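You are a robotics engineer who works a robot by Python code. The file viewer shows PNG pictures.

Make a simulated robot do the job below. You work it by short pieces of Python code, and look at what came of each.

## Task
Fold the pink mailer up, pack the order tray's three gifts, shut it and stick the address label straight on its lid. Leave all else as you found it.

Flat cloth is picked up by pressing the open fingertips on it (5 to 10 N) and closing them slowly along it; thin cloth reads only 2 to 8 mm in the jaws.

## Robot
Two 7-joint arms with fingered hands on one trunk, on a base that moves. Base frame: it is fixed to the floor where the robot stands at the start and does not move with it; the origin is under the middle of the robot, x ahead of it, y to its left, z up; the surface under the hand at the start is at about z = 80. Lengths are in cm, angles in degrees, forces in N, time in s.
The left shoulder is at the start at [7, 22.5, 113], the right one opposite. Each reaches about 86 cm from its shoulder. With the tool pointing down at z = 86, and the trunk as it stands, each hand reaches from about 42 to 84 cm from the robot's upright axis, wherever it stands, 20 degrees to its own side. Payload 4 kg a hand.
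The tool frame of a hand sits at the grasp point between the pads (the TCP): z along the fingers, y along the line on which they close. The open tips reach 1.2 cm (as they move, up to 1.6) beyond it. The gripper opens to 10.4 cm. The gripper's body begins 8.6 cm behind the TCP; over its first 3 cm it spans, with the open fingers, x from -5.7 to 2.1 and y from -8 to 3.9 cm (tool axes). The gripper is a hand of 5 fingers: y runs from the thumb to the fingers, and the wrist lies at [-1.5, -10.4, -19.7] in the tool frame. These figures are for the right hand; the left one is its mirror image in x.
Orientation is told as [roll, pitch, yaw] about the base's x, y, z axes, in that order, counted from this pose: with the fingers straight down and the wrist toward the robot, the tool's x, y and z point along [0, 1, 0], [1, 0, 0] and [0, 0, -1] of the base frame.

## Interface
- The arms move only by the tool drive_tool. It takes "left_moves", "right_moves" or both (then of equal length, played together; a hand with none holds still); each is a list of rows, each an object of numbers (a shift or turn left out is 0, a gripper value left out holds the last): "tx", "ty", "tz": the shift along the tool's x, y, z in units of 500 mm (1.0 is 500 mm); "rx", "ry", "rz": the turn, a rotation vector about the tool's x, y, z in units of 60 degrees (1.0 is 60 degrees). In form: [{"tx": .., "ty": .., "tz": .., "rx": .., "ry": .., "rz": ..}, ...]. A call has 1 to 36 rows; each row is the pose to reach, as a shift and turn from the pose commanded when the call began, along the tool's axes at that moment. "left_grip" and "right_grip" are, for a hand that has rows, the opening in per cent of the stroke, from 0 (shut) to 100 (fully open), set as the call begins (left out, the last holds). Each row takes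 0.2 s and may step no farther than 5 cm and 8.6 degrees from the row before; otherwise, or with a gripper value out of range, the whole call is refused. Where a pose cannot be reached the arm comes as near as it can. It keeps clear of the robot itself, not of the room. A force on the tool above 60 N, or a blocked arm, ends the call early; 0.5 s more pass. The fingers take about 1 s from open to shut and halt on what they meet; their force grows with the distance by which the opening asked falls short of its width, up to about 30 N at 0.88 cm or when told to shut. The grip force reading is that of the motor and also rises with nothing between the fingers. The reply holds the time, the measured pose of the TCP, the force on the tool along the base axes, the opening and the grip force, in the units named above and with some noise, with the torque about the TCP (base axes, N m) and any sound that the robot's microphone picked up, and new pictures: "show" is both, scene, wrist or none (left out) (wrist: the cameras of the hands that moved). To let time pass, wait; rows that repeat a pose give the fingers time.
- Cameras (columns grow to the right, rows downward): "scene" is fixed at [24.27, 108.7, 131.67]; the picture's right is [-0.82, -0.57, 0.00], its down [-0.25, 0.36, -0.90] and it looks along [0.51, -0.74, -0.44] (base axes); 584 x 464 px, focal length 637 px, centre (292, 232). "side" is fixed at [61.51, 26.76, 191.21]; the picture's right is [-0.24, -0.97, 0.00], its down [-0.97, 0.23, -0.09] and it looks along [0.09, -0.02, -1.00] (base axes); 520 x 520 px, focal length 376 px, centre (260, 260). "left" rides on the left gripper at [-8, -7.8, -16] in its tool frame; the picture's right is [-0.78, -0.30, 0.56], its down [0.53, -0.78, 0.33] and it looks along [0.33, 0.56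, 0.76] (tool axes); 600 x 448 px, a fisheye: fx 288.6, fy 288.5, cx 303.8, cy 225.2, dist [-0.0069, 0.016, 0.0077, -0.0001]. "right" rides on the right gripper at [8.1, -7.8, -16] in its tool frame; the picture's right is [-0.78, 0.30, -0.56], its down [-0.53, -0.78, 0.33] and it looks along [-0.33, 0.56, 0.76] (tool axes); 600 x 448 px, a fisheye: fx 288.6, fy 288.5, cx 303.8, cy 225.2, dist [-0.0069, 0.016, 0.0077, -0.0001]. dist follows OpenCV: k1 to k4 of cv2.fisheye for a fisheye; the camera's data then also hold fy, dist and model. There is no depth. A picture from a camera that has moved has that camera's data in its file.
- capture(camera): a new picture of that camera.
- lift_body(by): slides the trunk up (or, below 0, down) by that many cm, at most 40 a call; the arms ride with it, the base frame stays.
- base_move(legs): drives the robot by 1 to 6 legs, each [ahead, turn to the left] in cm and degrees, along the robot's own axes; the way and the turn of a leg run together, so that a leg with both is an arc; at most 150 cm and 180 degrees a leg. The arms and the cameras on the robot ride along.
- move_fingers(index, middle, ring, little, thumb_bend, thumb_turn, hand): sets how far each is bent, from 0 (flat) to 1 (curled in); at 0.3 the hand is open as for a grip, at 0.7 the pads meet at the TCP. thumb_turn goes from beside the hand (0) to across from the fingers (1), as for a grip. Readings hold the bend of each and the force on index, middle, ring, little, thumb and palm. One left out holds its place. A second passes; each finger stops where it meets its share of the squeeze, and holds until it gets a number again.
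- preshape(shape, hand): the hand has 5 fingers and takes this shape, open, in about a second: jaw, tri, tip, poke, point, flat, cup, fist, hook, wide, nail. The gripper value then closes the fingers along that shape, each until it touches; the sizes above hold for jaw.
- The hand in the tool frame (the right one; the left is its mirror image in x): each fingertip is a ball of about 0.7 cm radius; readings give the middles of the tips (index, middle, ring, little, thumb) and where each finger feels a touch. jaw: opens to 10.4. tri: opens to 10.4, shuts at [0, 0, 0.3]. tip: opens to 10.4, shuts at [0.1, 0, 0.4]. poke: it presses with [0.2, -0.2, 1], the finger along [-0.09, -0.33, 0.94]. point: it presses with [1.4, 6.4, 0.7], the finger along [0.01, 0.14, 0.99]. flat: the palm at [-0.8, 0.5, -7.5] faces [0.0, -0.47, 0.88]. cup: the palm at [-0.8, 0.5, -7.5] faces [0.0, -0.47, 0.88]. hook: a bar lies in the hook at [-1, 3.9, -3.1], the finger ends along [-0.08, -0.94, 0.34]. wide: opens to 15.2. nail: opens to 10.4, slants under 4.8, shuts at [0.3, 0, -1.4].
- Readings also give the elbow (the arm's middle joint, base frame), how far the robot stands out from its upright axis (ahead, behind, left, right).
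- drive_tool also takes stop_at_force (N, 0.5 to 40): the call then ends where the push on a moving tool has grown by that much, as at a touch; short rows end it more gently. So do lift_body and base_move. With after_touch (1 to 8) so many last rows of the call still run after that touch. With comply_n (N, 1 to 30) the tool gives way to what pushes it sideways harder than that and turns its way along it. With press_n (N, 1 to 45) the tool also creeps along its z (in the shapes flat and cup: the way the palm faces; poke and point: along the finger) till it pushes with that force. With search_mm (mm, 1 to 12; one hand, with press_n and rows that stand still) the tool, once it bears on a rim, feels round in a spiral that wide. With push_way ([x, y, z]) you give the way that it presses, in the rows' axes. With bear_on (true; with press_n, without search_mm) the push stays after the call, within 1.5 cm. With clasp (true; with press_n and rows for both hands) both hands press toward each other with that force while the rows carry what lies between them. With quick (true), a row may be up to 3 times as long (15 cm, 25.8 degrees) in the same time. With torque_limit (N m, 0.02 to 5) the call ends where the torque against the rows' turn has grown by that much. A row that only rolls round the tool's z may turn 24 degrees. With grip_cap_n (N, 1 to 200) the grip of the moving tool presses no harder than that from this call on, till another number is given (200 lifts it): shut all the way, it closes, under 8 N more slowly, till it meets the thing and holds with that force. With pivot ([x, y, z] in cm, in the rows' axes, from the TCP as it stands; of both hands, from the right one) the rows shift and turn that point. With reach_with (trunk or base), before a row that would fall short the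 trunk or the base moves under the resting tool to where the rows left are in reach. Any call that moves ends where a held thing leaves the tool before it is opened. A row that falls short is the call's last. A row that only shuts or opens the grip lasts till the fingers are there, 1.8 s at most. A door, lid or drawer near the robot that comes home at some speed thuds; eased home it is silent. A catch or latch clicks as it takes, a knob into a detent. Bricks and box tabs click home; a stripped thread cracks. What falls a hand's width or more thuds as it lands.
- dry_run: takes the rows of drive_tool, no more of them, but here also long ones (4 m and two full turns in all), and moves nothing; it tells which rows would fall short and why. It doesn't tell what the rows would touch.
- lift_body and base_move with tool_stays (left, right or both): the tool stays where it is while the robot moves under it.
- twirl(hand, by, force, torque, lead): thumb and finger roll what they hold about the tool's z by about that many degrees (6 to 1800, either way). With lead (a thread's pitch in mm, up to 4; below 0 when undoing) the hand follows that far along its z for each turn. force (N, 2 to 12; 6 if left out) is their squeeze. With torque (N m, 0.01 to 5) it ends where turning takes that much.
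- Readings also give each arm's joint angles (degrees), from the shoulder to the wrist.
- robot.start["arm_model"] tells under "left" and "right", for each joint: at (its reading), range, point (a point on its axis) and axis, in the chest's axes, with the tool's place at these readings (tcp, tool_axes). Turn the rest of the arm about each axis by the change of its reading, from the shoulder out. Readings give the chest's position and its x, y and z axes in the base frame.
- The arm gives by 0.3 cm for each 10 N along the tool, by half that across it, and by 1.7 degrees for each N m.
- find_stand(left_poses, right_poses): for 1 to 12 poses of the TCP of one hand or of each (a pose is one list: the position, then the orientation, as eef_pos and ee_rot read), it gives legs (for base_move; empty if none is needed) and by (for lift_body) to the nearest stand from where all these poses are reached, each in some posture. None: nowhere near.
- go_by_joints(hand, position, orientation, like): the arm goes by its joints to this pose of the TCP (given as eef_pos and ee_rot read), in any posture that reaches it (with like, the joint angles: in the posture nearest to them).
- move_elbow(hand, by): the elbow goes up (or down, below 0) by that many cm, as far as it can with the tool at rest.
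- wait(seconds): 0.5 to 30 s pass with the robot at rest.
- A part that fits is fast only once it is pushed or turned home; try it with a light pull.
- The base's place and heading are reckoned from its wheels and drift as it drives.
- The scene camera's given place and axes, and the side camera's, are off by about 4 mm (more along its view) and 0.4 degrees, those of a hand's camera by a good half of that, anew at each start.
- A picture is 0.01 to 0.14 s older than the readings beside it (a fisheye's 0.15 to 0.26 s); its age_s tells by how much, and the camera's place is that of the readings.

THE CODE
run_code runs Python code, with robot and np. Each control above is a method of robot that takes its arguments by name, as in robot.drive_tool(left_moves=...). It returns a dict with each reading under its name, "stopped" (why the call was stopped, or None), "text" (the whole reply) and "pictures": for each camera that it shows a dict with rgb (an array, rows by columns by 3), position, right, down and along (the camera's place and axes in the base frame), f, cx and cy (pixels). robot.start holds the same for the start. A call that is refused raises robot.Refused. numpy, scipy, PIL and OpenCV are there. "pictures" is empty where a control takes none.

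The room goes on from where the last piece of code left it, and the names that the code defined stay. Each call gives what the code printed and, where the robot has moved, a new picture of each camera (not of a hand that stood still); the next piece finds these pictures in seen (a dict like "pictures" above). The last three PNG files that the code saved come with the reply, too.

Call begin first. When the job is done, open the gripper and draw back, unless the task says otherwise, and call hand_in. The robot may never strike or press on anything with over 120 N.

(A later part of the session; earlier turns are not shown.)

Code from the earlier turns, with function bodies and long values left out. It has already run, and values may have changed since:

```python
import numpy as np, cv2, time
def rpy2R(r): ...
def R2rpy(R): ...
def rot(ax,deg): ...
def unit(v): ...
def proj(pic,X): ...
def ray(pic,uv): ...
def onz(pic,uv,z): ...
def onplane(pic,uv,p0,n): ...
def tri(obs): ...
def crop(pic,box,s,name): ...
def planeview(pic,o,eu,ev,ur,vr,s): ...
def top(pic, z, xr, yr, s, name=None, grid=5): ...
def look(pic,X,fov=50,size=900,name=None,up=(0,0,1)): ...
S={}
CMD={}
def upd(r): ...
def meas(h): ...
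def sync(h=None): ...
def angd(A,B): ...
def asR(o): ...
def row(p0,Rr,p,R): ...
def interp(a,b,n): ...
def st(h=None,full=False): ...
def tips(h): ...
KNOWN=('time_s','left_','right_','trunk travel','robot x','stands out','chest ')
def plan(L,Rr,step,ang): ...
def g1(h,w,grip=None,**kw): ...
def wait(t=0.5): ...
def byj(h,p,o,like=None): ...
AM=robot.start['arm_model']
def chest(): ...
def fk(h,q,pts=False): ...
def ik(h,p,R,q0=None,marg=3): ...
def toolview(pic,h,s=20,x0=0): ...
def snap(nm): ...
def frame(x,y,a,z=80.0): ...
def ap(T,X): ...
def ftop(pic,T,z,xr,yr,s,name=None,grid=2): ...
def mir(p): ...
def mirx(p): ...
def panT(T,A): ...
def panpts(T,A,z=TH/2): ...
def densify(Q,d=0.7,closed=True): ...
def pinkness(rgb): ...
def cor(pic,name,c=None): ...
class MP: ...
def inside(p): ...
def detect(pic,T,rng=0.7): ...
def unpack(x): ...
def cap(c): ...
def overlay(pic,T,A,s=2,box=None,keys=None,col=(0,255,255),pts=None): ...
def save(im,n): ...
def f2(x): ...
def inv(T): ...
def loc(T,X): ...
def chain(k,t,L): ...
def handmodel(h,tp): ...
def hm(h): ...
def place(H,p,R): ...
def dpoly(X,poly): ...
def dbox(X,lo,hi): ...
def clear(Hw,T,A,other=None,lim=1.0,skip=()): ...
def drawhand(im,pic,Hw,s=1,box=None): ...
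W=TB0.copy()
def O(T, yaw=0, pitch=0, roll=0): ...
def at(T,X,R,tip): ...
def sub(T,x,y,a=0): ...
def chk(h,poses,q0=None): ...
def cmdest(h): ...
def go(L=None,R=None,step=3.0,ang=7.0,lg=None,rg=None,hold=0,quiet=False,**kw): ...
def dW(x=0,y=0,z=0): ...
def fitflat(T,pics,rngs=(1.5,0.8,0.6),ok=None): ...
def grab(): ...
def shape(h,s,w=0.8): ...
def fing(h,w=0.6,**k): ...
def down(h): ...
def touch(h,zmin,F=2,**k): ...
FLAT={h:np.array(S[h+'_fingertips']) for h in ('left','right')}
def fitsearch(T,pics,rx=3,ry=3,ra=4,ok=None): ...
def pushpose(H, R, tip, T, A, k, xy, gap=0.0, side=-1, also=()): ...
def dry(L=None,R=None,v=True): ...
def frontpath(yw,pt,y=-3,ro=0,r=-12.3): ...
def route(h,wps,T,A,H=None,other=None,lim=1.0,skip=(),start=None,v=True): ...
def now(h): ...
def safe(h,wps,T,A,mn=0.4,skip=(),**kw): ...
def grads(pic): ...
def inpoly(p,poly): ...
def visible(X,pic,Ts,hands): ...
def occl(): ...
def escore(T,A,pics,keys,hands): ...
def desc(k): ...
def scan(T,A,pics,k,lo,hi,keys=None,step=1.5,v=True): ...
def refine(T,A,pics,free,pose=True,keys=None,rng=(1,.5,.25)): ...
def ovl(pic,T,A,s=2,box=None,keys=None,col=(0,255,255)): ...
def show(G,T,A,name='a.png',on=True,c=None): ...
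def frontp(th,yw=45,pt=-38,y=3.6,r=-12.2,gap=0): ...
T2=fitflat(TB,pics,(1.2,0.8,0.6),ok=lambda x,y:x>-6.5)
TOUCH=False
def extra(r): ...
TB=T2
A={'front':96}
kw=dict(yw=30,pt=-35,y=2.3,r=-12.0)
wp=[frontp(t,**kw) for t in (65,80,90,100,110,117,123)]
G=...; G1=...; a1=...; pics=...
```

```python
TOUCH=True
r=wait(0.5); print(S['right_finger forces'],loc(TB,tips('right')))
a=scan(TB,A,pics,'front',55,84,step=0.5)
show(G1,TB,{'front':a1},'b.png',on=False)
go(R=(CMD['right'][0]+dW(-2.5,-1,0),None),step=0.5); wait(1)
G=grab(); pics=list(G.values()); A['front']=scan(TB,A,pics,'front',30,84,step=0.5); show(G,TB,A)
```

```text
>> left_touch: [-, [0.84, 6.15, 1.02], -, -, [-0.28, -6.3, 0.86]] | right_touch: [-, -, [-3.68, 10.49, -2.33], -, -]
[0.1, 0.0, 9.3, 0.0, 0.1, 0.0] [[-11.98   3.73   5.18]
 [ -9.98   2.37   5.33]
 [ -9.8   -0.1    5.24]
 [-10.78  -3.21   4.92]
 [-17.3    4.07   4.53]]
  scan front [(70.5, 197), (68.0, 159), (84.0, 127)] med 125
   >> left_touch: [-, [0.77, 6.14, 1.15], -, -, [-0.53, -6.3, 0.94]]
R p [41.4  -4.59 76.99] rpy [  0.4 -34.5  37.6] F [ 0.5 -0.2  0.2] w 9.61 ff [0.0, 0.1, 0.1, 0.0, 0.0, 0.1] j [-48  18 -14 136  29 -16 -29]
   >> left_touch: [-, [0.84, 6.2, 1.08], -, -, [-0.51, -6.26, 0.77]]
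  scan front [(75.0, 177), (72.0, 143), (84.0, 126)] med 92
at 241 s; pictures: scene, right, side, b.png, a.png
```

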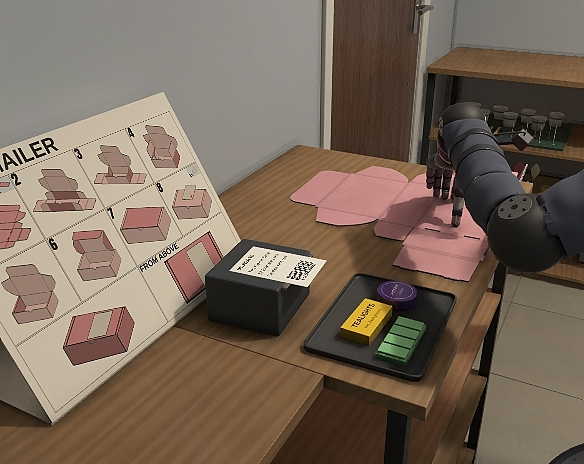

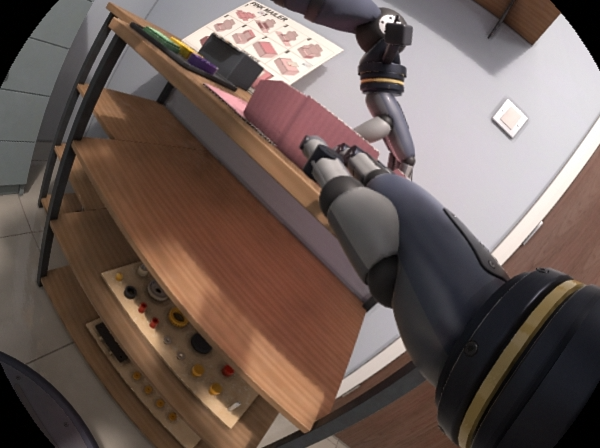

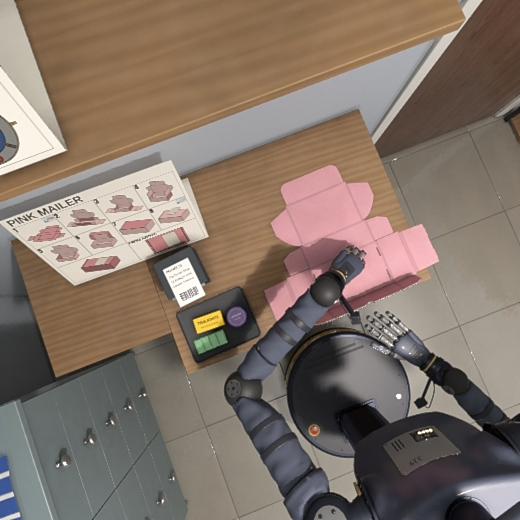

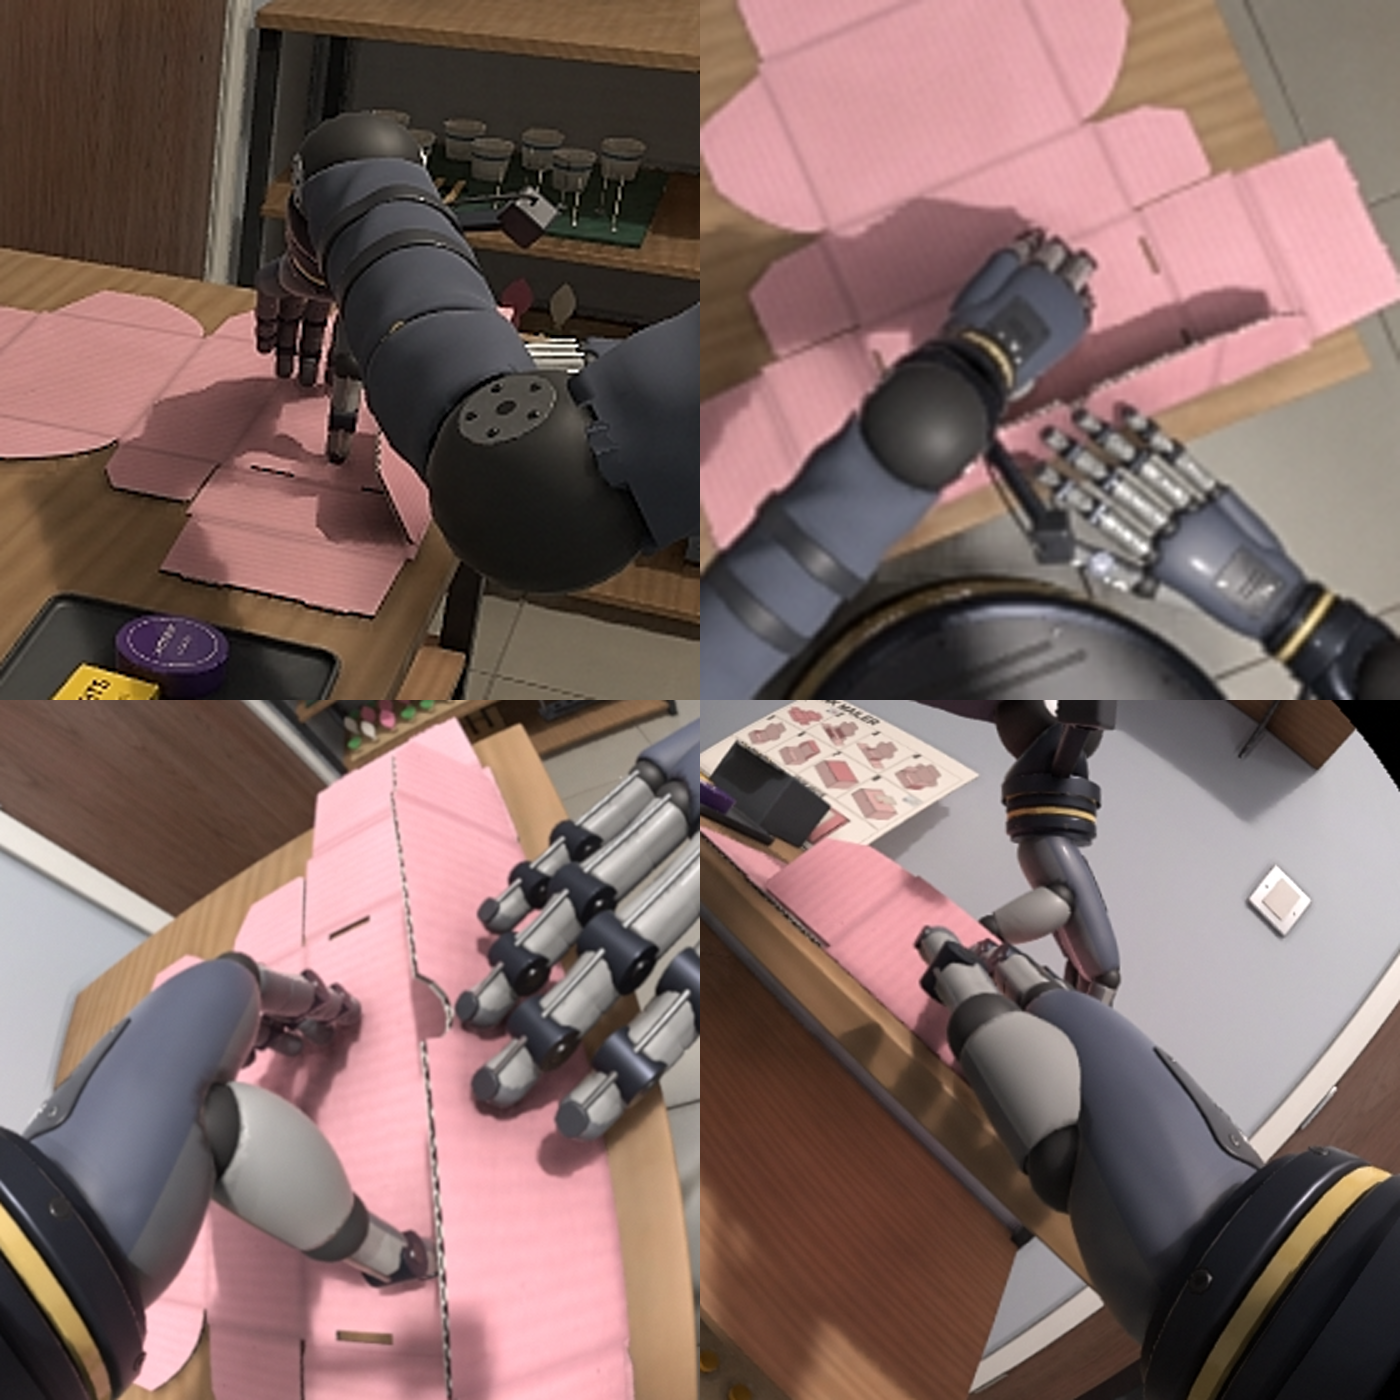

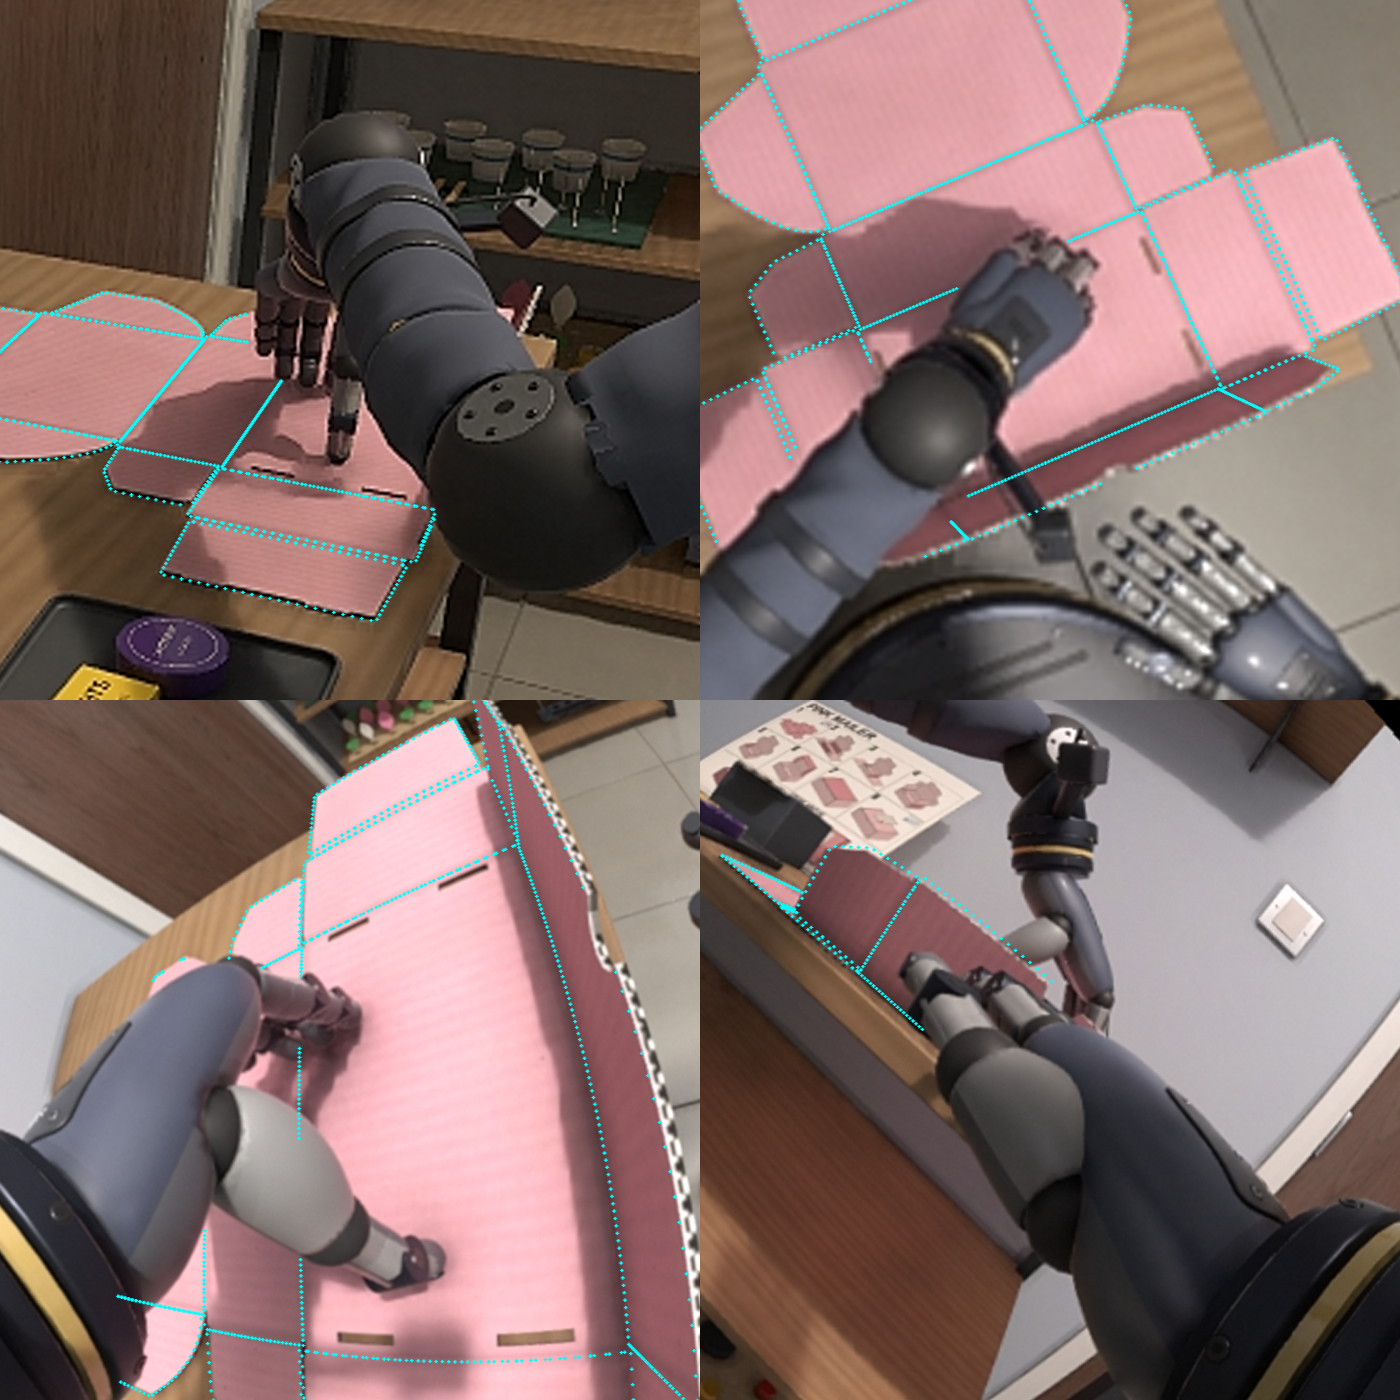

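```python
TOUCH=False
safe('right',[(CMD['right'][0]+dW(-1,-8,0),O(W,45,-35)),(ap(W,[-26,-36,6]),O(W,55,-25))],TB,A)
fing('right',index=0.15,middle=0.15,ring=0.15,little=0.15,thumb_bend=0.3,thumb_turn=0); print(S['right_fingertips'])
HC=hm('right'); ct=np.array(S['right_fingertips'])
T2=sub(W,-7,-16.0,0)
def Rside(h,T,phi,tilt=0,yw=0):
    # hand along the creases of the back wall; phi 0: palm up, 90: palm toward the robot; tilt: fingertips lean toward the palm's side
    sg=1 if h=='right' else -1
    R=rpy2R([0,-37+tilt,0]); R=rot([0,0,1],90*sg)@R      # palm down, fingers pointing inward
    R=rot([0,1,0],180-phi)@R
    return T[:3,:3]@rot([0,0,1],yw)@R
for tilt in (0,10):
  q=None
  for th in (0,20,40,60,80,100,122):
    R=Rside('right',T2,np.clip(th,15,115),tilt); A2=dict(front=75,back=th)
    p=pushpose(HC,R,ct[1],T2,A2,'lid',(17.5,-9.2 if th<30 else -4),also=('back','dr','ebr'))
    print(tilt,th,loc(T2,p[0]+R@ct[1]),clear(place(HC,*p),T2,A2,lim=0.7)[:6]); q=chk('right',[p],q)
```

```text
route r {}
R p [ 48.18 -35.62  86.01] rpy [  0.2 -25.   62.6] F [ 0.5 -0.1 -0.9] w 9.61 ff [0.0, 0.0, 0.0, 0.0, 0.1, 0.0] j [-38 131 -47 109  58  70  10]
[[0.91, 7.86, -0.82], [-1.18, 8.46, -0.31], [-3.08, 7.94, -0.94], [-5.14, 6.68, -2.71], [10.83, -2.82, -8.01]]
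0 0 [17.5 -9.2 -1.2] [(0.0, 'dr', 'ix3'), (0.04, 'lid', 'ix3'), (0.5, 'lid', 'mi3'), (0.5, 'table', 'mi3'), (0.61, 'dr', 'mi3')]
   r [ 10.3 -31.8   4.3] [-63 143 -12  89  71  84 169] 22.65 41.6 elb [-27. -38.  44.] wr [-15. -45.  16.]
0 20 [17.11 -9.2   3.04] [(0.0, 'lid', 'mi3'), (0.05, 'dr', 'ix3'), (0.08, 'lid', 'ix3'), (0.18, 'dr', 'mi3'), (0.19, 'dr', 'ri3'), (0.22, 'lid', 'ri3')]
   r [  9.4 -31.8   8.5] [-63 144 -13  85  69  90 169] 21.0 37.0 elb [-27. -37.  44.] wr [-13. -46.  18.]
0 40 [15.47 -4.    6.42] [(-0.0, 'lid', 'mi3'), (0.05, 'lid', 'ix3'), (0.19, 'lid', 'ri3')]
   r [  5.9 -26.6  11.3] [-63 144  -5  78  59  93 169] 17.02 26.4 elb [-27. -37.  44.] wr [ -9. -45.  20.]
0 60 [12.77 -4.    9.04] [(-0.0, 'lid', 'mi3'), (0.05, 'lid', 'ix3'), (0.19, 'lid', 'ri3')]
   r [  1.7 -26.6  12.7] [-63 142   0  71  49  95 161] 14.42 21.5 elb [-27. -38.  44.] wr [ -6. -45.  23.]
0 80 [ 9.34 -4.   10.58] [(-0.0, 'lid', 'mi3'), (0.05, 'lid', 'ix3'), (0.19, 'lid', 'ri3')]
   r [ -2.7 -26.6  12.7] [-63 142   0  71  43  97 138] 11.83 17.5 elb [-27. -38.  44.] wr [ -6. -45.  23.]
0 100 [ 5.59 -4.   10.85] [(0.0, 'lid', 'mi3'), (0.05, 'lid', 'ix3'), (0.19, 'lid', 'ri3')]
   r [ -6.9 -26.6  11.1] [-63 141   0  72  38  95 116] 9.24 13.9 elb [-28. -38.  44.] wr [ -7. -45.  22.]
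0 122 [ 1.67 -4.    9.67] [(0.0, 'lid', 'ri3'), (0.04, 'lid', 'mi3'), (0.34, 'lid', 'ix3'), (0.4, 'back', 'li3'), (0.45, 'lid', 'li3')]
   r [-10.7 -26.6   8.5] [-63 139   0  76  34  91  98] 7.4 11.4 elb [-28. -39.  43.] wr [ -9. -45.  20.]
10 0 [17.5  -9.2  -1.07] [(0.0, 'dr', 'ix3'), (0.03, 'lid', 'ix3'), (0.37, 'lid', 'mi3'), (0.49, 'dr', 'mi3'), (0.5, 'table', 'mi3')]
   r [ 10.6 -32.6   3.2] [-63 141 -11  89  70  89 169] 25.73 45.3 elb [-28. -39.  44.] wr [-16. -45.  16.]
10 20 [17.11 -9.2   3.04] [(0.0, 'lid', 'mi3'), (0.18, 'dr', 'ix3'), (0.18, 'dr', 'mi3'), (0.21, 'lid', 'ix3'), (0.33, 'dr', 'ri3'), (0.34, 'lid', 'ri3')]
   r [  9.8 -32.6   7.3] [-63 143 -12  86  68  95 169] 24.26 40.5 elb [-27. -38.  44.] wr [-14. -46.  17.]
10 40 [15.47 -4.    6.42] [(-0.0, 'lid', 'mi3'), (0.18, 'lid', 'ix3'), (0.33, 'lid', 'ri3')]
   r [  6.7 -27.4  10.3] [-63 144  -5  77  58  98 169] 20.51 30.6 elb [-27. -37.  44.] wr [ -9. -45.  20.]
10 60 [12.77 -4.    9.04] [(-0.0, 'lid', 'mi3'), (0.18, 'lid', 'ix3'), (0.33, 'lid', 'ri3')]
   r [  2.8 -27.4  12.1] [-63 143   0  70  47 101 160] 17.8 25.5 elb [-27. -37.  44.] wr [ -5. -45.  23.]
10 80 [ 9.34 -4.   10.58] [(-0.0, 'lid', 'mi3'), (0.18, 'lid', 'ix3'), (0.33, 'lid', 'ri3')]
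   r [ -1.5 -27.4  12.5] [-63 144   1  68  39 102 137] 14.59 20.8 elb [-27. -37.  44.] wr [ -4. -45.  24.]
10 100 [ 5.59 -4.   10.85] [(0.0, 'lid', 'mi3'), (0.18, 'lid', 'ix3'), (0.33, 'lid', 'ri3')]
   r [ -5.7 -27.4  11.3] [-63 144   1  69  32  99 116] 10.97 16.1 elb [-27. -37.  44.] wr [ -4. -44.  24.]
10 122 [ 1.63 -4.    9.64] [(0.0, 'lid', 'mi3'), (0.09, 'lid', 'ri3'), (0.44, 'lid', 'ix3')]
   r [ -9.6 -27.4   9. ] [-63 143   0  72  29  95  98] 8.16 12.4 elb [-27. -37.  44.] wr [ -6. -44.  23.]
at 249 s; pictures: scene, right, side
```

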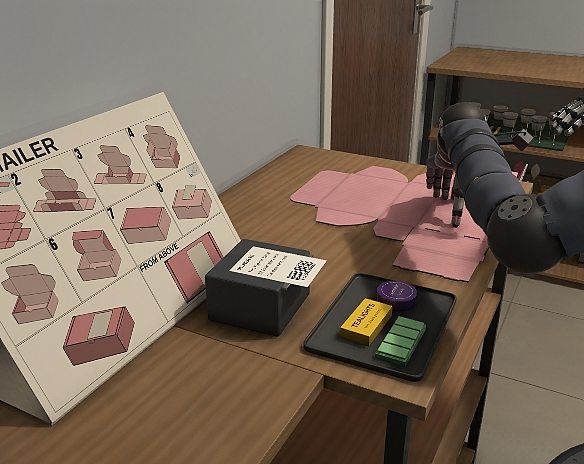

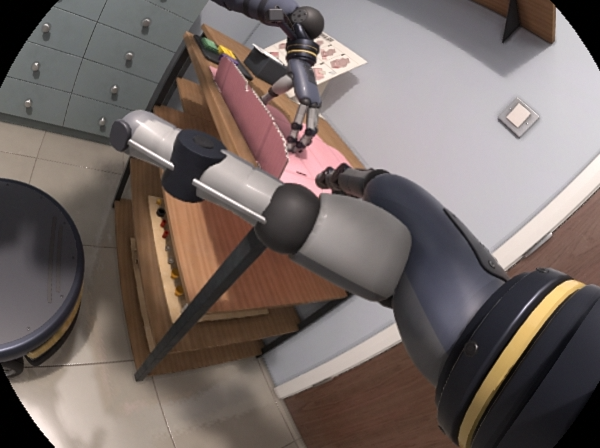

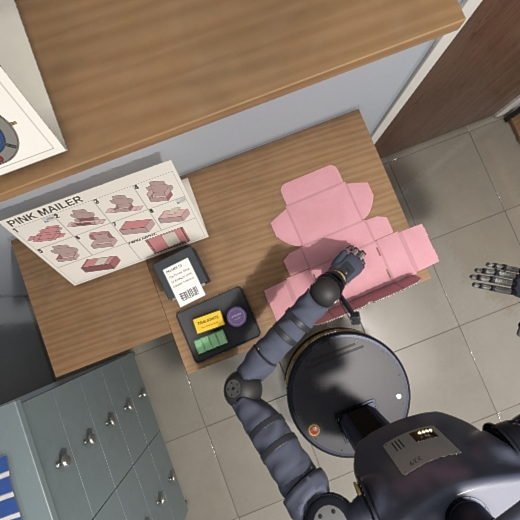

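```python
lib7=r'''
def ikall(h,p,R,n=14,seed=0):
    rg=np.array(AM[h]['range']); rs=np.random.RandomState(seed); out=[]
    seeds=[[40,40,-60,90,j5,j6,j7] for j5,j6,j7 in ((40,-60,30),(-60,-60,100),(100,-60,-70),(-60,60,-100),(60,60,0),(-120,60,0),(120,60,100),(-120,-60,0))]+[[20,20,-20,90,j5,j6,j7] for j5,j6,j7 in ((0,-50,0),(90,-50,-90),(-90,-50,90),(0,50,0),(-90,50,-90),(90,50,90))]
    for q0 in seeds[:n]:
        q,e,ea=ik(h,p,R,q0)
        if e<0.1 and ea<0.3 and not any(np.abs(q-o[1]).max()<25 for o in out): out.append((float(np.minimum(q-rg[:,0],rg[:,1]-q).min()),q))
    return sorted(out,key=lambda o:-o[0])
def ikpath(h,poses,v=True):
    rg=np.array(AM[h]['range']); res=[]
    for m,q in ikall(h,*poses[0]):
        qs=[q]; ok=True
        for p,R in poses[1:]:
            q,e,ea=ik(h,p,R,q); qs.append(q); ok&=(e<0.15 and ea<0.5)
        qs=np.array(qs); res.append((ok,float(np.minimum(qs-rg[:,0],rg[:,1]-qs).min()),qs))
    res.sort(key=lambda r:(-r[0],-r[1]))
    if v:
        for ok,m,qs in res[:4]: print('  ',h[0],ok,round(m),qs[0].round().astype(int),qs[-1].round().astype(int),'elb',loc(W,fk(h,qs[0],True)[2][3]).round(),loc(W,fk(h,qs[-1],True)[2][3]).round())
    return res
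'''
open('lib7.py','w').write(lib7); exec(lib7)
fing('right',thumb_bend=0.7,thumb_turn=0); print(S['right_fingertips']); HC=hm('right'); ct=np.array(S['right_fingertips'])
T2=sub(W,-4,-12.0,-70)
def backp(T,th,tilt=5,yw=0,x=18.5,y=-1,gap=0,defl=0):
    R=Rside('right',T,np.clip(th,8,112),tilt,yw); return pushpose(HC,R,ct[1],T,dict(back=th,lid=defl),'lid',(x,y),gap,also=('back','dr','ebr'))
ps=[]
for th in (0,20,40,60,80,100,122):
    p=backp(T2,th); ps.append(p); A2=dict(front=75,back=th)
    print(th,loc(T2,p[0]+p[1]@ct[1]),clear(place(HC,*p),T2,A2,lim=0.8)[:7])
ikpath('right',ps)
HFL=handmodel('left',FLAT['left'])
for yw,pt in ((0,12),(20,12),(0,5)):
    R=O(T2,yw,pt); p=at(T2,[1.0,0,0.85],R,FLAT['left'][1]); Hl=place(HFL,*p)
    print(yw,pt,clear(Hl,T2,dict(front=75,back=124,lid=15,tuck=3),place(HC,*ps[-1]),lim=2.5)); ikpath('left',[p])
R=O(TB,0,-15); pa=at(TB,[-7.9,5,4.5],R,[0,0,0]); R2=O(T2,0,-15); pb=at(T2,[-7.9,5,4.5],R2,[0,0,0]); ikpath('left',[pa,interp(pa,pb,2)[0],pb])
```

```text
[[0.91, 7.86, -0.82], [-1.18, 8.46, -0.31], [-3.08, 7.94, -0.94], [-5.14, 6.68, -2.71], [9.33, 1.13, -6.17]]
0 [18.5  -1.   -0.88] [(0.0, 'lid', 'ix3'), (0.18, 'lid', 'mi3'), (0.42, 'tuck', 'th3'), (0.7, 'lid', 'ri3')]
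20 [18.05 -1.    3.38] [(0.0, 'lid', 'mi3'), (0.11, 'lid', 'ix3'), (0.26, 'lid', 'ri3')]
40 [16.24 -1.    7.07] [(0.0, 'lid', 'mi3'), (0.11, 'lid', 'ix3'), (0.26, 'lid', 'ri3')]
60 [13.27 -1.    9.91] [(-0.0, 'lid', 'mi3'), (0.11, 'lid', 'ix3'), (0.26, 'lid', 'ri3')]
80 [ 9.51 -1.   11.56] [(-0.0, 'lid', 'mi3'), (0.11, 'lid', 'ix3'), (0.26, 'lid', 'ri3')]
100 [ 5.41 -1.   11.83] [(0.0, 'lid', 'mi3'), (0.11, 'lid', 'ix3'), (0.26, 'lid', 'ri3')]
122 [ 1.17 -1.   10.53] [(0.0, 'lid', 'ri3'), (0.08, 'lid', 'mi3'), (0.46, 'lid', 'li3'), (0.55, 'lid', 'ix3'), (0.61, 'back', 'li3')]
Traceback (most recent call last):
  File "code35", line 31, in <module>
    ikpath('right',ps)
    ~~~~~~^^^^^^^^^^^^
TypeError: The numpy boolean negative, the `-` operator, is not supported, use the `~` operator or the logical_not function instead.
at 252 s; pictures: scene, right, side
```

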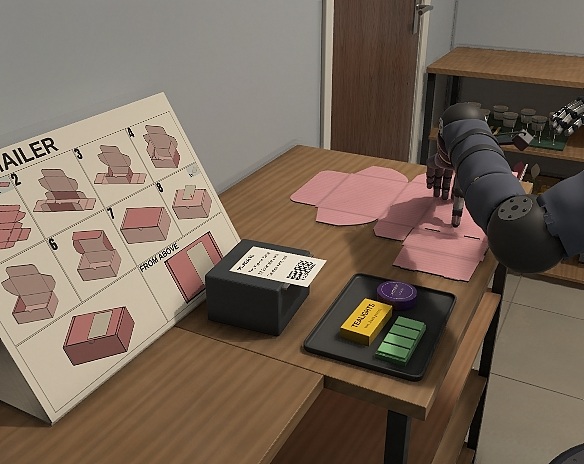

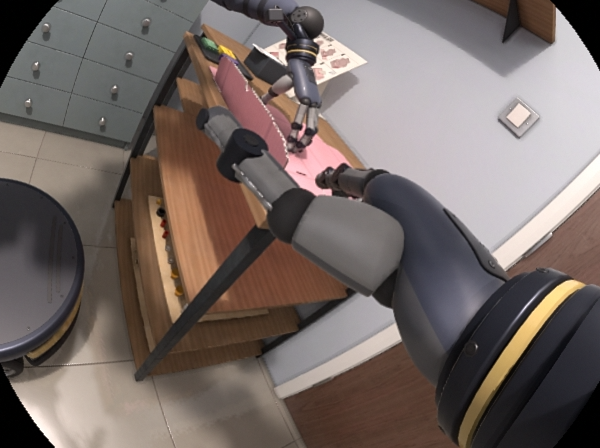

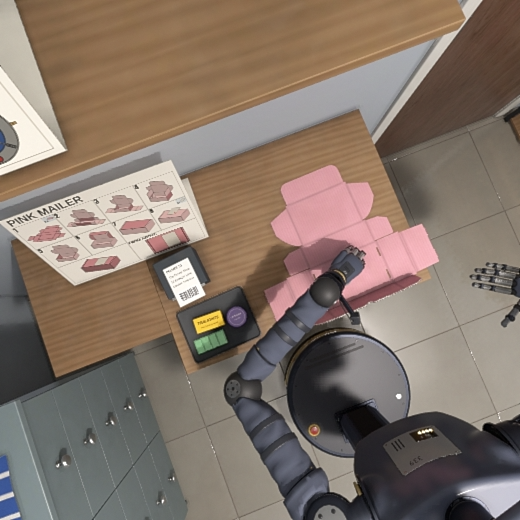

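```python
lib7=lib7.replace('(-r[0],-r[1])','(-int(r[0]),-r[1])'); exec(lib7)
shape('right','flat',1.0); fing('right',index=0.13,middle=0.15,ring=0.15,little=0.1); print(S['right_fingertips']); HC=hm('right'); ct=np.array(S['right_fingertips'])
ps=[]
for th in (0,20,40,60,80,100,122):
    p=backp(T2,th); ps.append(p); A2=dict(front=75,back=th)
    print(th,loc(T2,p[0]+p[1]@ct[1]),clear(place(HC,*p),T2,A2,lim=0.8)[:7])
ikpath('right',ps)
HFL=handmodel('left',FLAT['left'])
for yw,pt in ((0,12),(20,12),(0,5)):
    R=O(T2,yw,pt); p=at(T2,[1.0,0,0.85],R,FLAT['left'][1]); Hl=place(HFL,*p)
    print(yw,pt,clear(Hl,T2,dict(front=75,back=124,lid=15,tuck=3),place(HC,*ps[-1]),lim=2.5)); ikpath('left',[p])
R=O(TB,0,-15); pa=at(TB,[-7.9,5,4.5],R,[0,0,0]); R2=O(T2,0,-15); pb=at(T2,[-7.9,5,4.5],R2,[0,0,0]); ikpath('left',[pa,interp(pa,pb,2)[0],pb])
```

```text
[[0.92, 7.93, -0.84], [-1.18, 8.43, -0.28], [-3.03, 8.09, -0.85], [-5.21, 7.03, -2.9], [4.14, 5.72, -4.71]]
0 [18.5  -1.   -0.78] [(0.0, 'lid', 'ix3'), (0.08, 'lid', 'mi3'), (0.64, 'lid', 'ri3')]
20 [18.05 -1.    3.38] [(0.0, 'lid', 'mi3'), (0.21, 'lid', 'ix3'), (0.3, 'lid', 'ri3')]
40 [16.24 -1.    7.07] [(0.0, 'lid', 'mi3'), (0.21, 'lid', 'ix3'), (0.3, 'lid', 'ri3')]
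60 [13.27 -1.    9.91] [(-0.0, 'lid', 'mi3'), (0.21, 'lid', 'ix3'), (0.3, 'lid', 'ri3')]
80 [ 9.51 -1.   11.56] [(-0.0, 'lid', 'mi3'), (0.21, 'lid', 'ix3'), (0.3, 'lid', 'ri3')]
100 [ 5.41 -1.   11.83] [(0.0, 'lid', 'mi3'), (0.21, 'lid', 'ix3'), (0.3, 'lid', 'ri3')]
122 [ 1.12 -1.   10.5 ] [(0.0, 'lid', 'ri3'), (0.02, 'lid', 'mi3'), (0.59, 'lid', 'ix3'), (0.78, 'lid', 'li3')]
   r True 20 [  2   8  29  71 128 -63  54] [-13  13  13 124  76 -52  16] elb [-48. -23.   1.] [-56. -26.   2.]
   r True 20 [  26   57  -76   71 -116  -70   -6] [  28   76  -67  124  -84  -19 -147] elb [-42. -44.  17.] [-46. -49.  26.]
   r True 11 [  -3   20   12   71  -29   55 -137] [ -16   35    1  124  -98   30 -157] elb [-51. -29.   3.] [-57. -37.   7.]
   r True 8 [   3    7   31   71  -54   64 -125] [ -12   12   14  124 -104   54 -164] elb [-48. -23.   1.] [-56. -25.   2.]
0 12 [(-1.44, 'tuck', 'wrist'), (-0.0, 'base', 'mi3'), (0.15, 'table', 'mi3'), (0.15, 'tuck', 'cam'), (0.57, 'base', 'ri3'), (0.59, 'base', 'ix3'), (0.72, 'table', 'ri3'), (0.74, 'table', 'ix3'), (0.83, 'front', 'th1'), (1.19, 'tuck', 'rod'), (1.73, 'front', 'palm'), (1.89, 'tuck', 'palm'), (2.03, 'front', 'li1'), (2.05, 'base', 'li3'), (2.11, 'lid', 'palm'), (2.16, 'front', 'ix1'), (2.2, 'table', 'li3'), (2.3, 'front', 'ri1'), (2.43, 'lid', 'mi1'), (2.45, 'lid', 'ri1')]
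   l True 35 [ 81  12 -99  85  80 -54   6] [ 81  12 -99  85  80 -54   6] elb [-19.  32.  29.] [-19.  32.  29.]
   l True 32 [ 59   9 -68  85  58 -77  -3] [ 59   9 -68  85  58 -77  -3] elb [-23.  31.  17.] [-23.  31.  17.]
   l True 3 [  33  -15  -27   85 -161  100  148] [  33  -15  -27   85 -161  100  148] elb [-32.  18.   8.] [-32.  18.   8.]
   l True 3 [  30  -20  -21   85   12 -102  -38] [  30  -20  -21   85   12 -102  -38] elb [-34.  15.   8.] [-34.  15.   8.]
20 12 [(-2.21, 'tuck', 'wrist'), (-0.0, 'base', 'mi3'), (0.15, 'table', 'mi3'), (0.15, 'tuck', 'rod'), (0.57, 'base', 'ri3'), (0.59, 'base', 'ix3'), (0.72, 'table', 'ri3'), (0.74, 'table', 'ix3'), (1.22, 'tuck', 'palm'), (1.42, 'lid', 'palm'), (1.46, 'front', 'li1'), (1.55, 'front', 'palm'), (1.76, 'lid', 'th1'), (1.83, 'tuck', 'th1'), (1.91, 'lid', 'ix1'), (1.95, 'front', 'th1'), (2.05, 'base', 'li3'), (2.16, 'front', 'ri1'), (2.19, 'lid', 'mi1'), (2.2, 'table', 'li3'), (4.28, 'other:ri3', 'ix1')]
   l True 32 [ 80   9 -98  93  63 -61  41] [ 80   9 -98  93  63 -61  41] elb [-19.  31.  28.] [-19.  31.  28.]
   l True 30 [ 56   7 -70  93  45 -81  25] [ 56   7 -70  93  45 -81  25] elb [-23.  29.  16.] [-23.  29.  16.]
   l True 30 [  74   10  -92   93 -121   66 -142] [  74   10  -92   93 -121   66 -142] elb [-19.  31.  25.] [-19.  31.  25.]
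   l True 3 [  25  -20  -30   93    3 -100  -14] [  25  -20  -30   93    3 -100  -14] elb [-37.  15.   7.] [-37.  15.   7.]
0 5 [(-0.55, 'front', 'th1'), (-0.0, 'base', 'mi3'), (0.15, 'table', 'mi3'), (0.37, 'front', 'palm'), (0.47, 'base', 'ri3'), (0.48, 'base', 'ix3'), (0.62, 'table', 'ri3'), (0.63, 'table', 'ix3'), (0.7, 'front', 'li1'), (0.95, 'front', 'ix1'), (1.04, 'tuck', 'wrist'), (1.09, 'front', 'ri1'), (1.55, 'front', 'mi1'), (1.69, 'base', 'li3'), (1.84, 'table', 'li3'), (2.2, 'tuck', 'cam')]
   l True 39 [ 78  16 -98  89  75 -46   7] [ 78  16 -98  89  75 -46   7] elb [-19.  34.  27.] [-19.  34.  27.]
   l True 36 [ 55  13 -68  89  58 -68  -4] [ 55  13 -68  89  58 -68  -4] elb [-24.  33.  16.] [-24.  33.  16.]
   l True 6 [  28  -13  -25   89 -158   94  145] [  28  -13  -25   89 -158   94  145] elb [-34.  19.   7.] [-34.  19.   7.]
   l True 4 [ 26 -19 -19  89  15 -96 -41] [ 26 -19 -19  89  15 -96 -41] elb [-36.  16.   7.] [-36.  16.   7.]
   l True 10 [ -4 -13 -47 125 -45 -87  29] [ 34  -4 -23  86  44 -78 -38] elb [-52.  19.   2.] [-31.  24.   8.]
   l True 5 [  30    9  -70  125  -20 -110   64] [ 47  14 -50  86  63 -59 -23] elb [-34.  30.   6.] [-26.  34.  13.]
   l True 3 [  73   11 -104  125 -161  110  -68] [ 102   13 -133   86 -161   -6  -95] elb [-20.  32.  24.] [-19.  33.  40.]
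   l True 3 [  65   12  -98  125   13 -112  104] [ 66  23 -79  86  79 -38 -14] elb [-21.  32.  20.] [-22.  38.  22.]
at 258 s; pictures: scene, right, side
```

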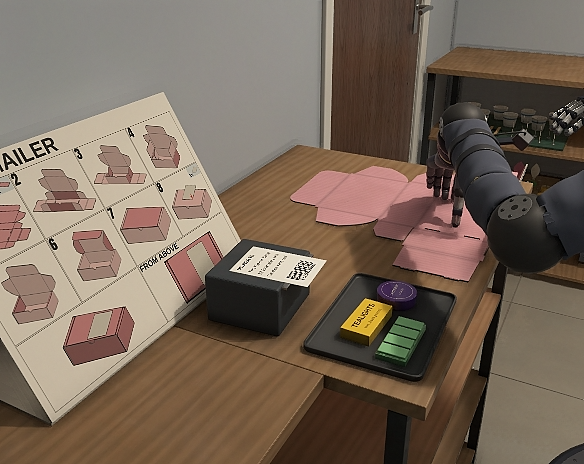

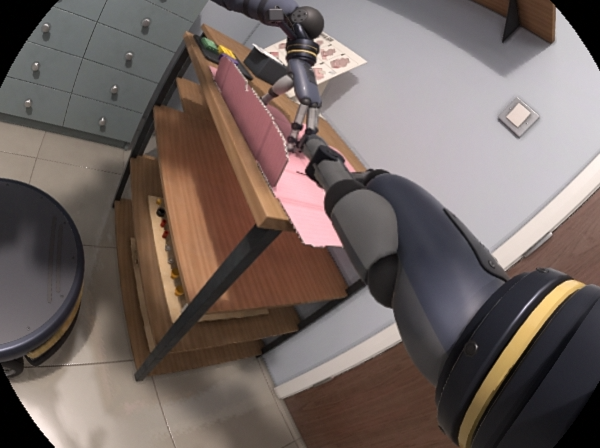

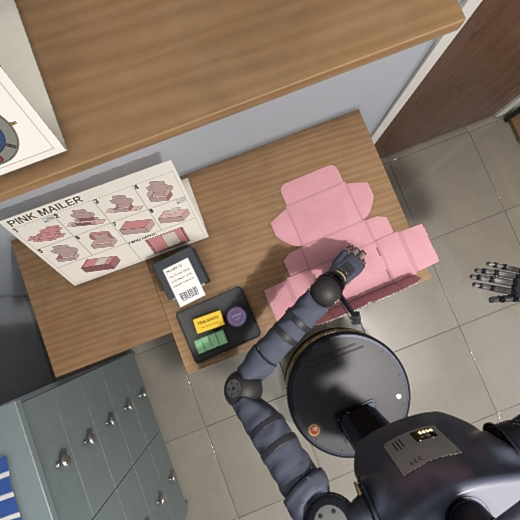

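```python
CMD['left']=cmdest('left')
go(L=(CMD['left'][0]+dW(0,0,10),None),quiet=True); go(L=(None,None),lg=38,hold=3,quiet=True)
G=grab(); pics=list(G.values()); TB=fitflat(TB,pics,(1.0,0.7,0.6),ok=lambda x,y:x>-6.5); A['front']=scan(TB,A,pics,'front',65,84,step=0.5)
R=O(TB,0,-3); pa=at(TB,[-7.6,5.5,4.9],R,[0,0,0]); print(S['left_fingertips'])
safe('left',[(pa[0]+dW(0,0,6.5),R),pa],TB,A,mn=0.2,step=2)
G=grab(); show(G,TB,A)
```

```text
!! off left 0.51 0.1
fit in W [-9.16 -2.51] 1.48 [69, 111, 43, 2] 0.4
  scan front [(76.0, 248), (72.0, 204), (84.0, 157)] med 172
[[-0.56, 2.76, 0.43], [1.05, 2.63, 0.47], [2.73, 2.7, 0.04], [4.25, 3.01, -1.13], [-0.01, -2.71, 0.34]]
  route l {}
L p [52.11  3.94 84.98] rpy [-0.3 -2.9  9.1] F [ 0.   0.4 -0.7] w 3.99 ff [0.0, 0.0, 0.1, 0.0, 0.0, 0.0] j [  72   15  -94  123   32 -104  104]
at 267 s; pictures: scene, left, side, a.png
```

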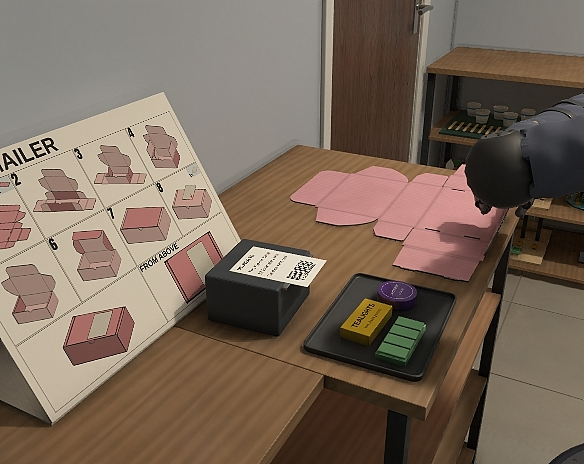

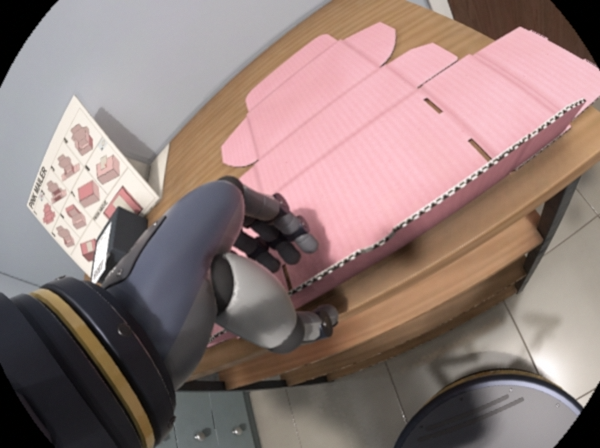

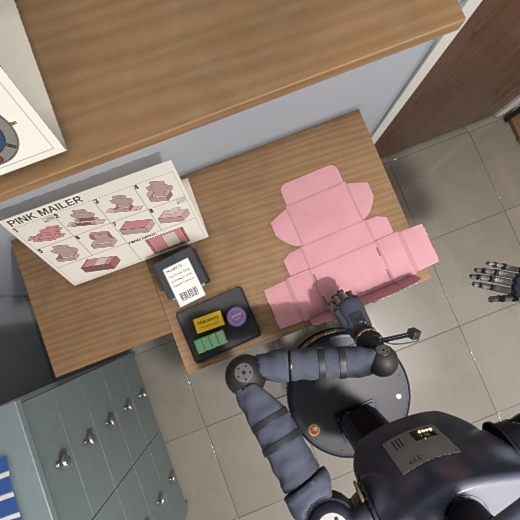

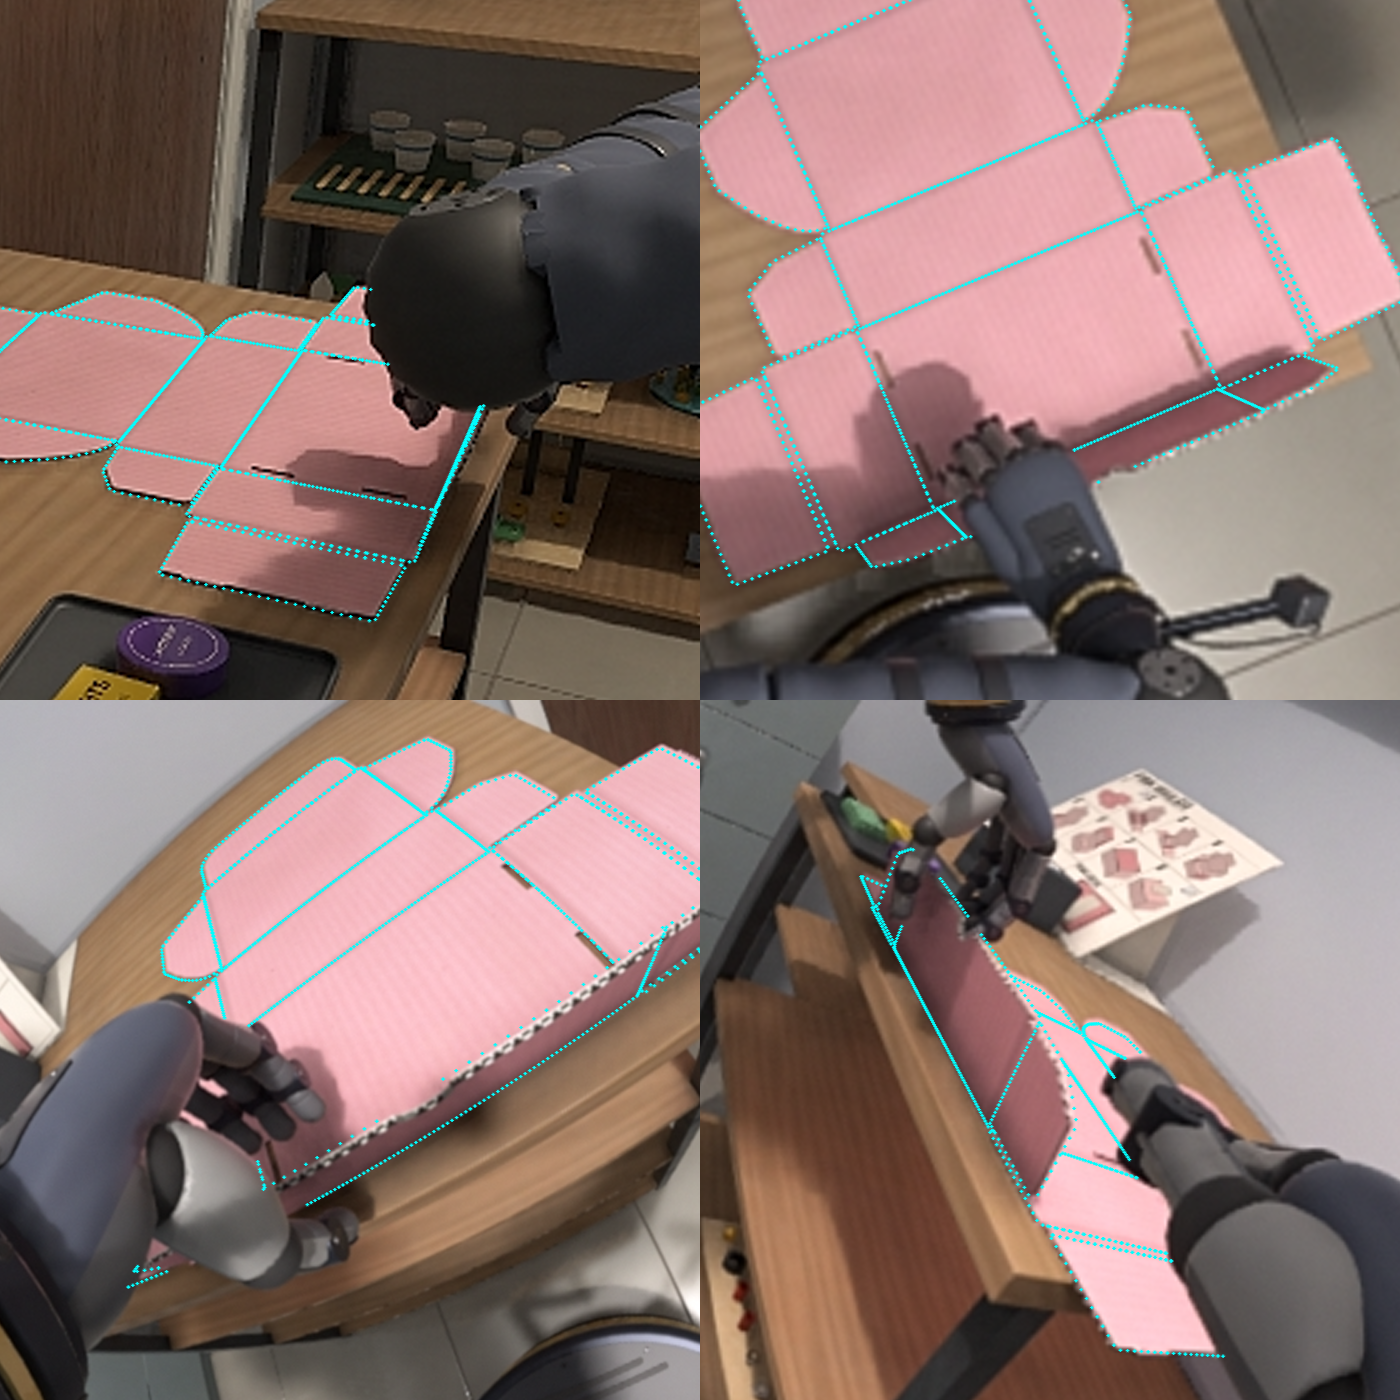

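```python
safe('right',[(ap(W,[-28,-48,10]),O(W,30,-20))],TB,A)
TOUCH=True
go(L=(None,None),lg=8,hold=2,grip_cap_n=12,quiet=True); go(L=(None,None),lg=0,hold=4); print(S['left_grasp_force'],S['left_fingertips'])
TOUCH=False
def carry(h,T0,T1,n=6):
    p,R=CMD[h]; M=inv(T0)@T1; a=np.degrees(np.arctan2(M[1,0],M[0,0])); pl_=loc(T0,p); Rl=T0[:3,:3].T@R; out=[]
    for i in range(1,n+1):
        T=sub(T0,M[0,3]*i/n,M[1,3]*i/n,a*i/n); out.append((ap(T,pl_),T[:3,:3]@Rl))
    return out
Tm=sub(W,-6.5,-7,-35)
wp=carry('left',TB,Tm)
if dry(L=wp): go(L=wp,step=0.7,ang=2.0)
G=grab(); pics=list(G.values()); T=fitsearch(Tm,pics,rx=1.8,ry=1.8,ra=8,ok=lambda x,y:x>-6.5); show(G,T,{'front':80})
```

```text
route r {}
R p [ 47.99 -47.97  89.88] rpy [ -0.1 -19.8  37.9] F [ 0.3 -0.1  0.3] w 3.94 ff [0.1, 0.0, 0.1, 0.0, 0.1, 0.0] j [-30 134 -66 105  70  75  20]
   >> left_touch: [[-0.6, 0.04, 0.52], -, -, -, -]
   >> left_touch: [[-0.56, 0.09, 0.44], [1.05, 0.1, 0.42], [2.67, 0.06, 0.12], -, [0.04, -0.25, 0.12]]
L p [52.13  4.1  84.87] rpy [-0.3 -3.   9.1] F [ 0.6  0.  -1.3] w 0.44 ff [4.8, 2.0, 1.1, 0.2, 8.2, 0.0] j [  72   15  -94  123   31 -104  104]
12.1 [[-0.59, 0.57, 0.26], [1.05, 0.72, 0.39], [2.69, 0.61, -0.02], [4.3, 0.52, -1.19], [-0.02, -0.75, 0.24]]
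  dry: every row is in reach
L p [59.45  3.94 84.92] rpy [ -0.3  -2.7 -27.2] F [-0.9  0.5  1.2] w 0.36 ff [9.0, 0.5, 0.0, 0.0, 9.7, 0.1] j [ 78  26 -95 112  41 -63  63]
fit in W [-5.03 -5.55] -18.33 [47, 74, 32, 6] 0.5
at 277 s; pictures: scene, right, left, side, a.png
```

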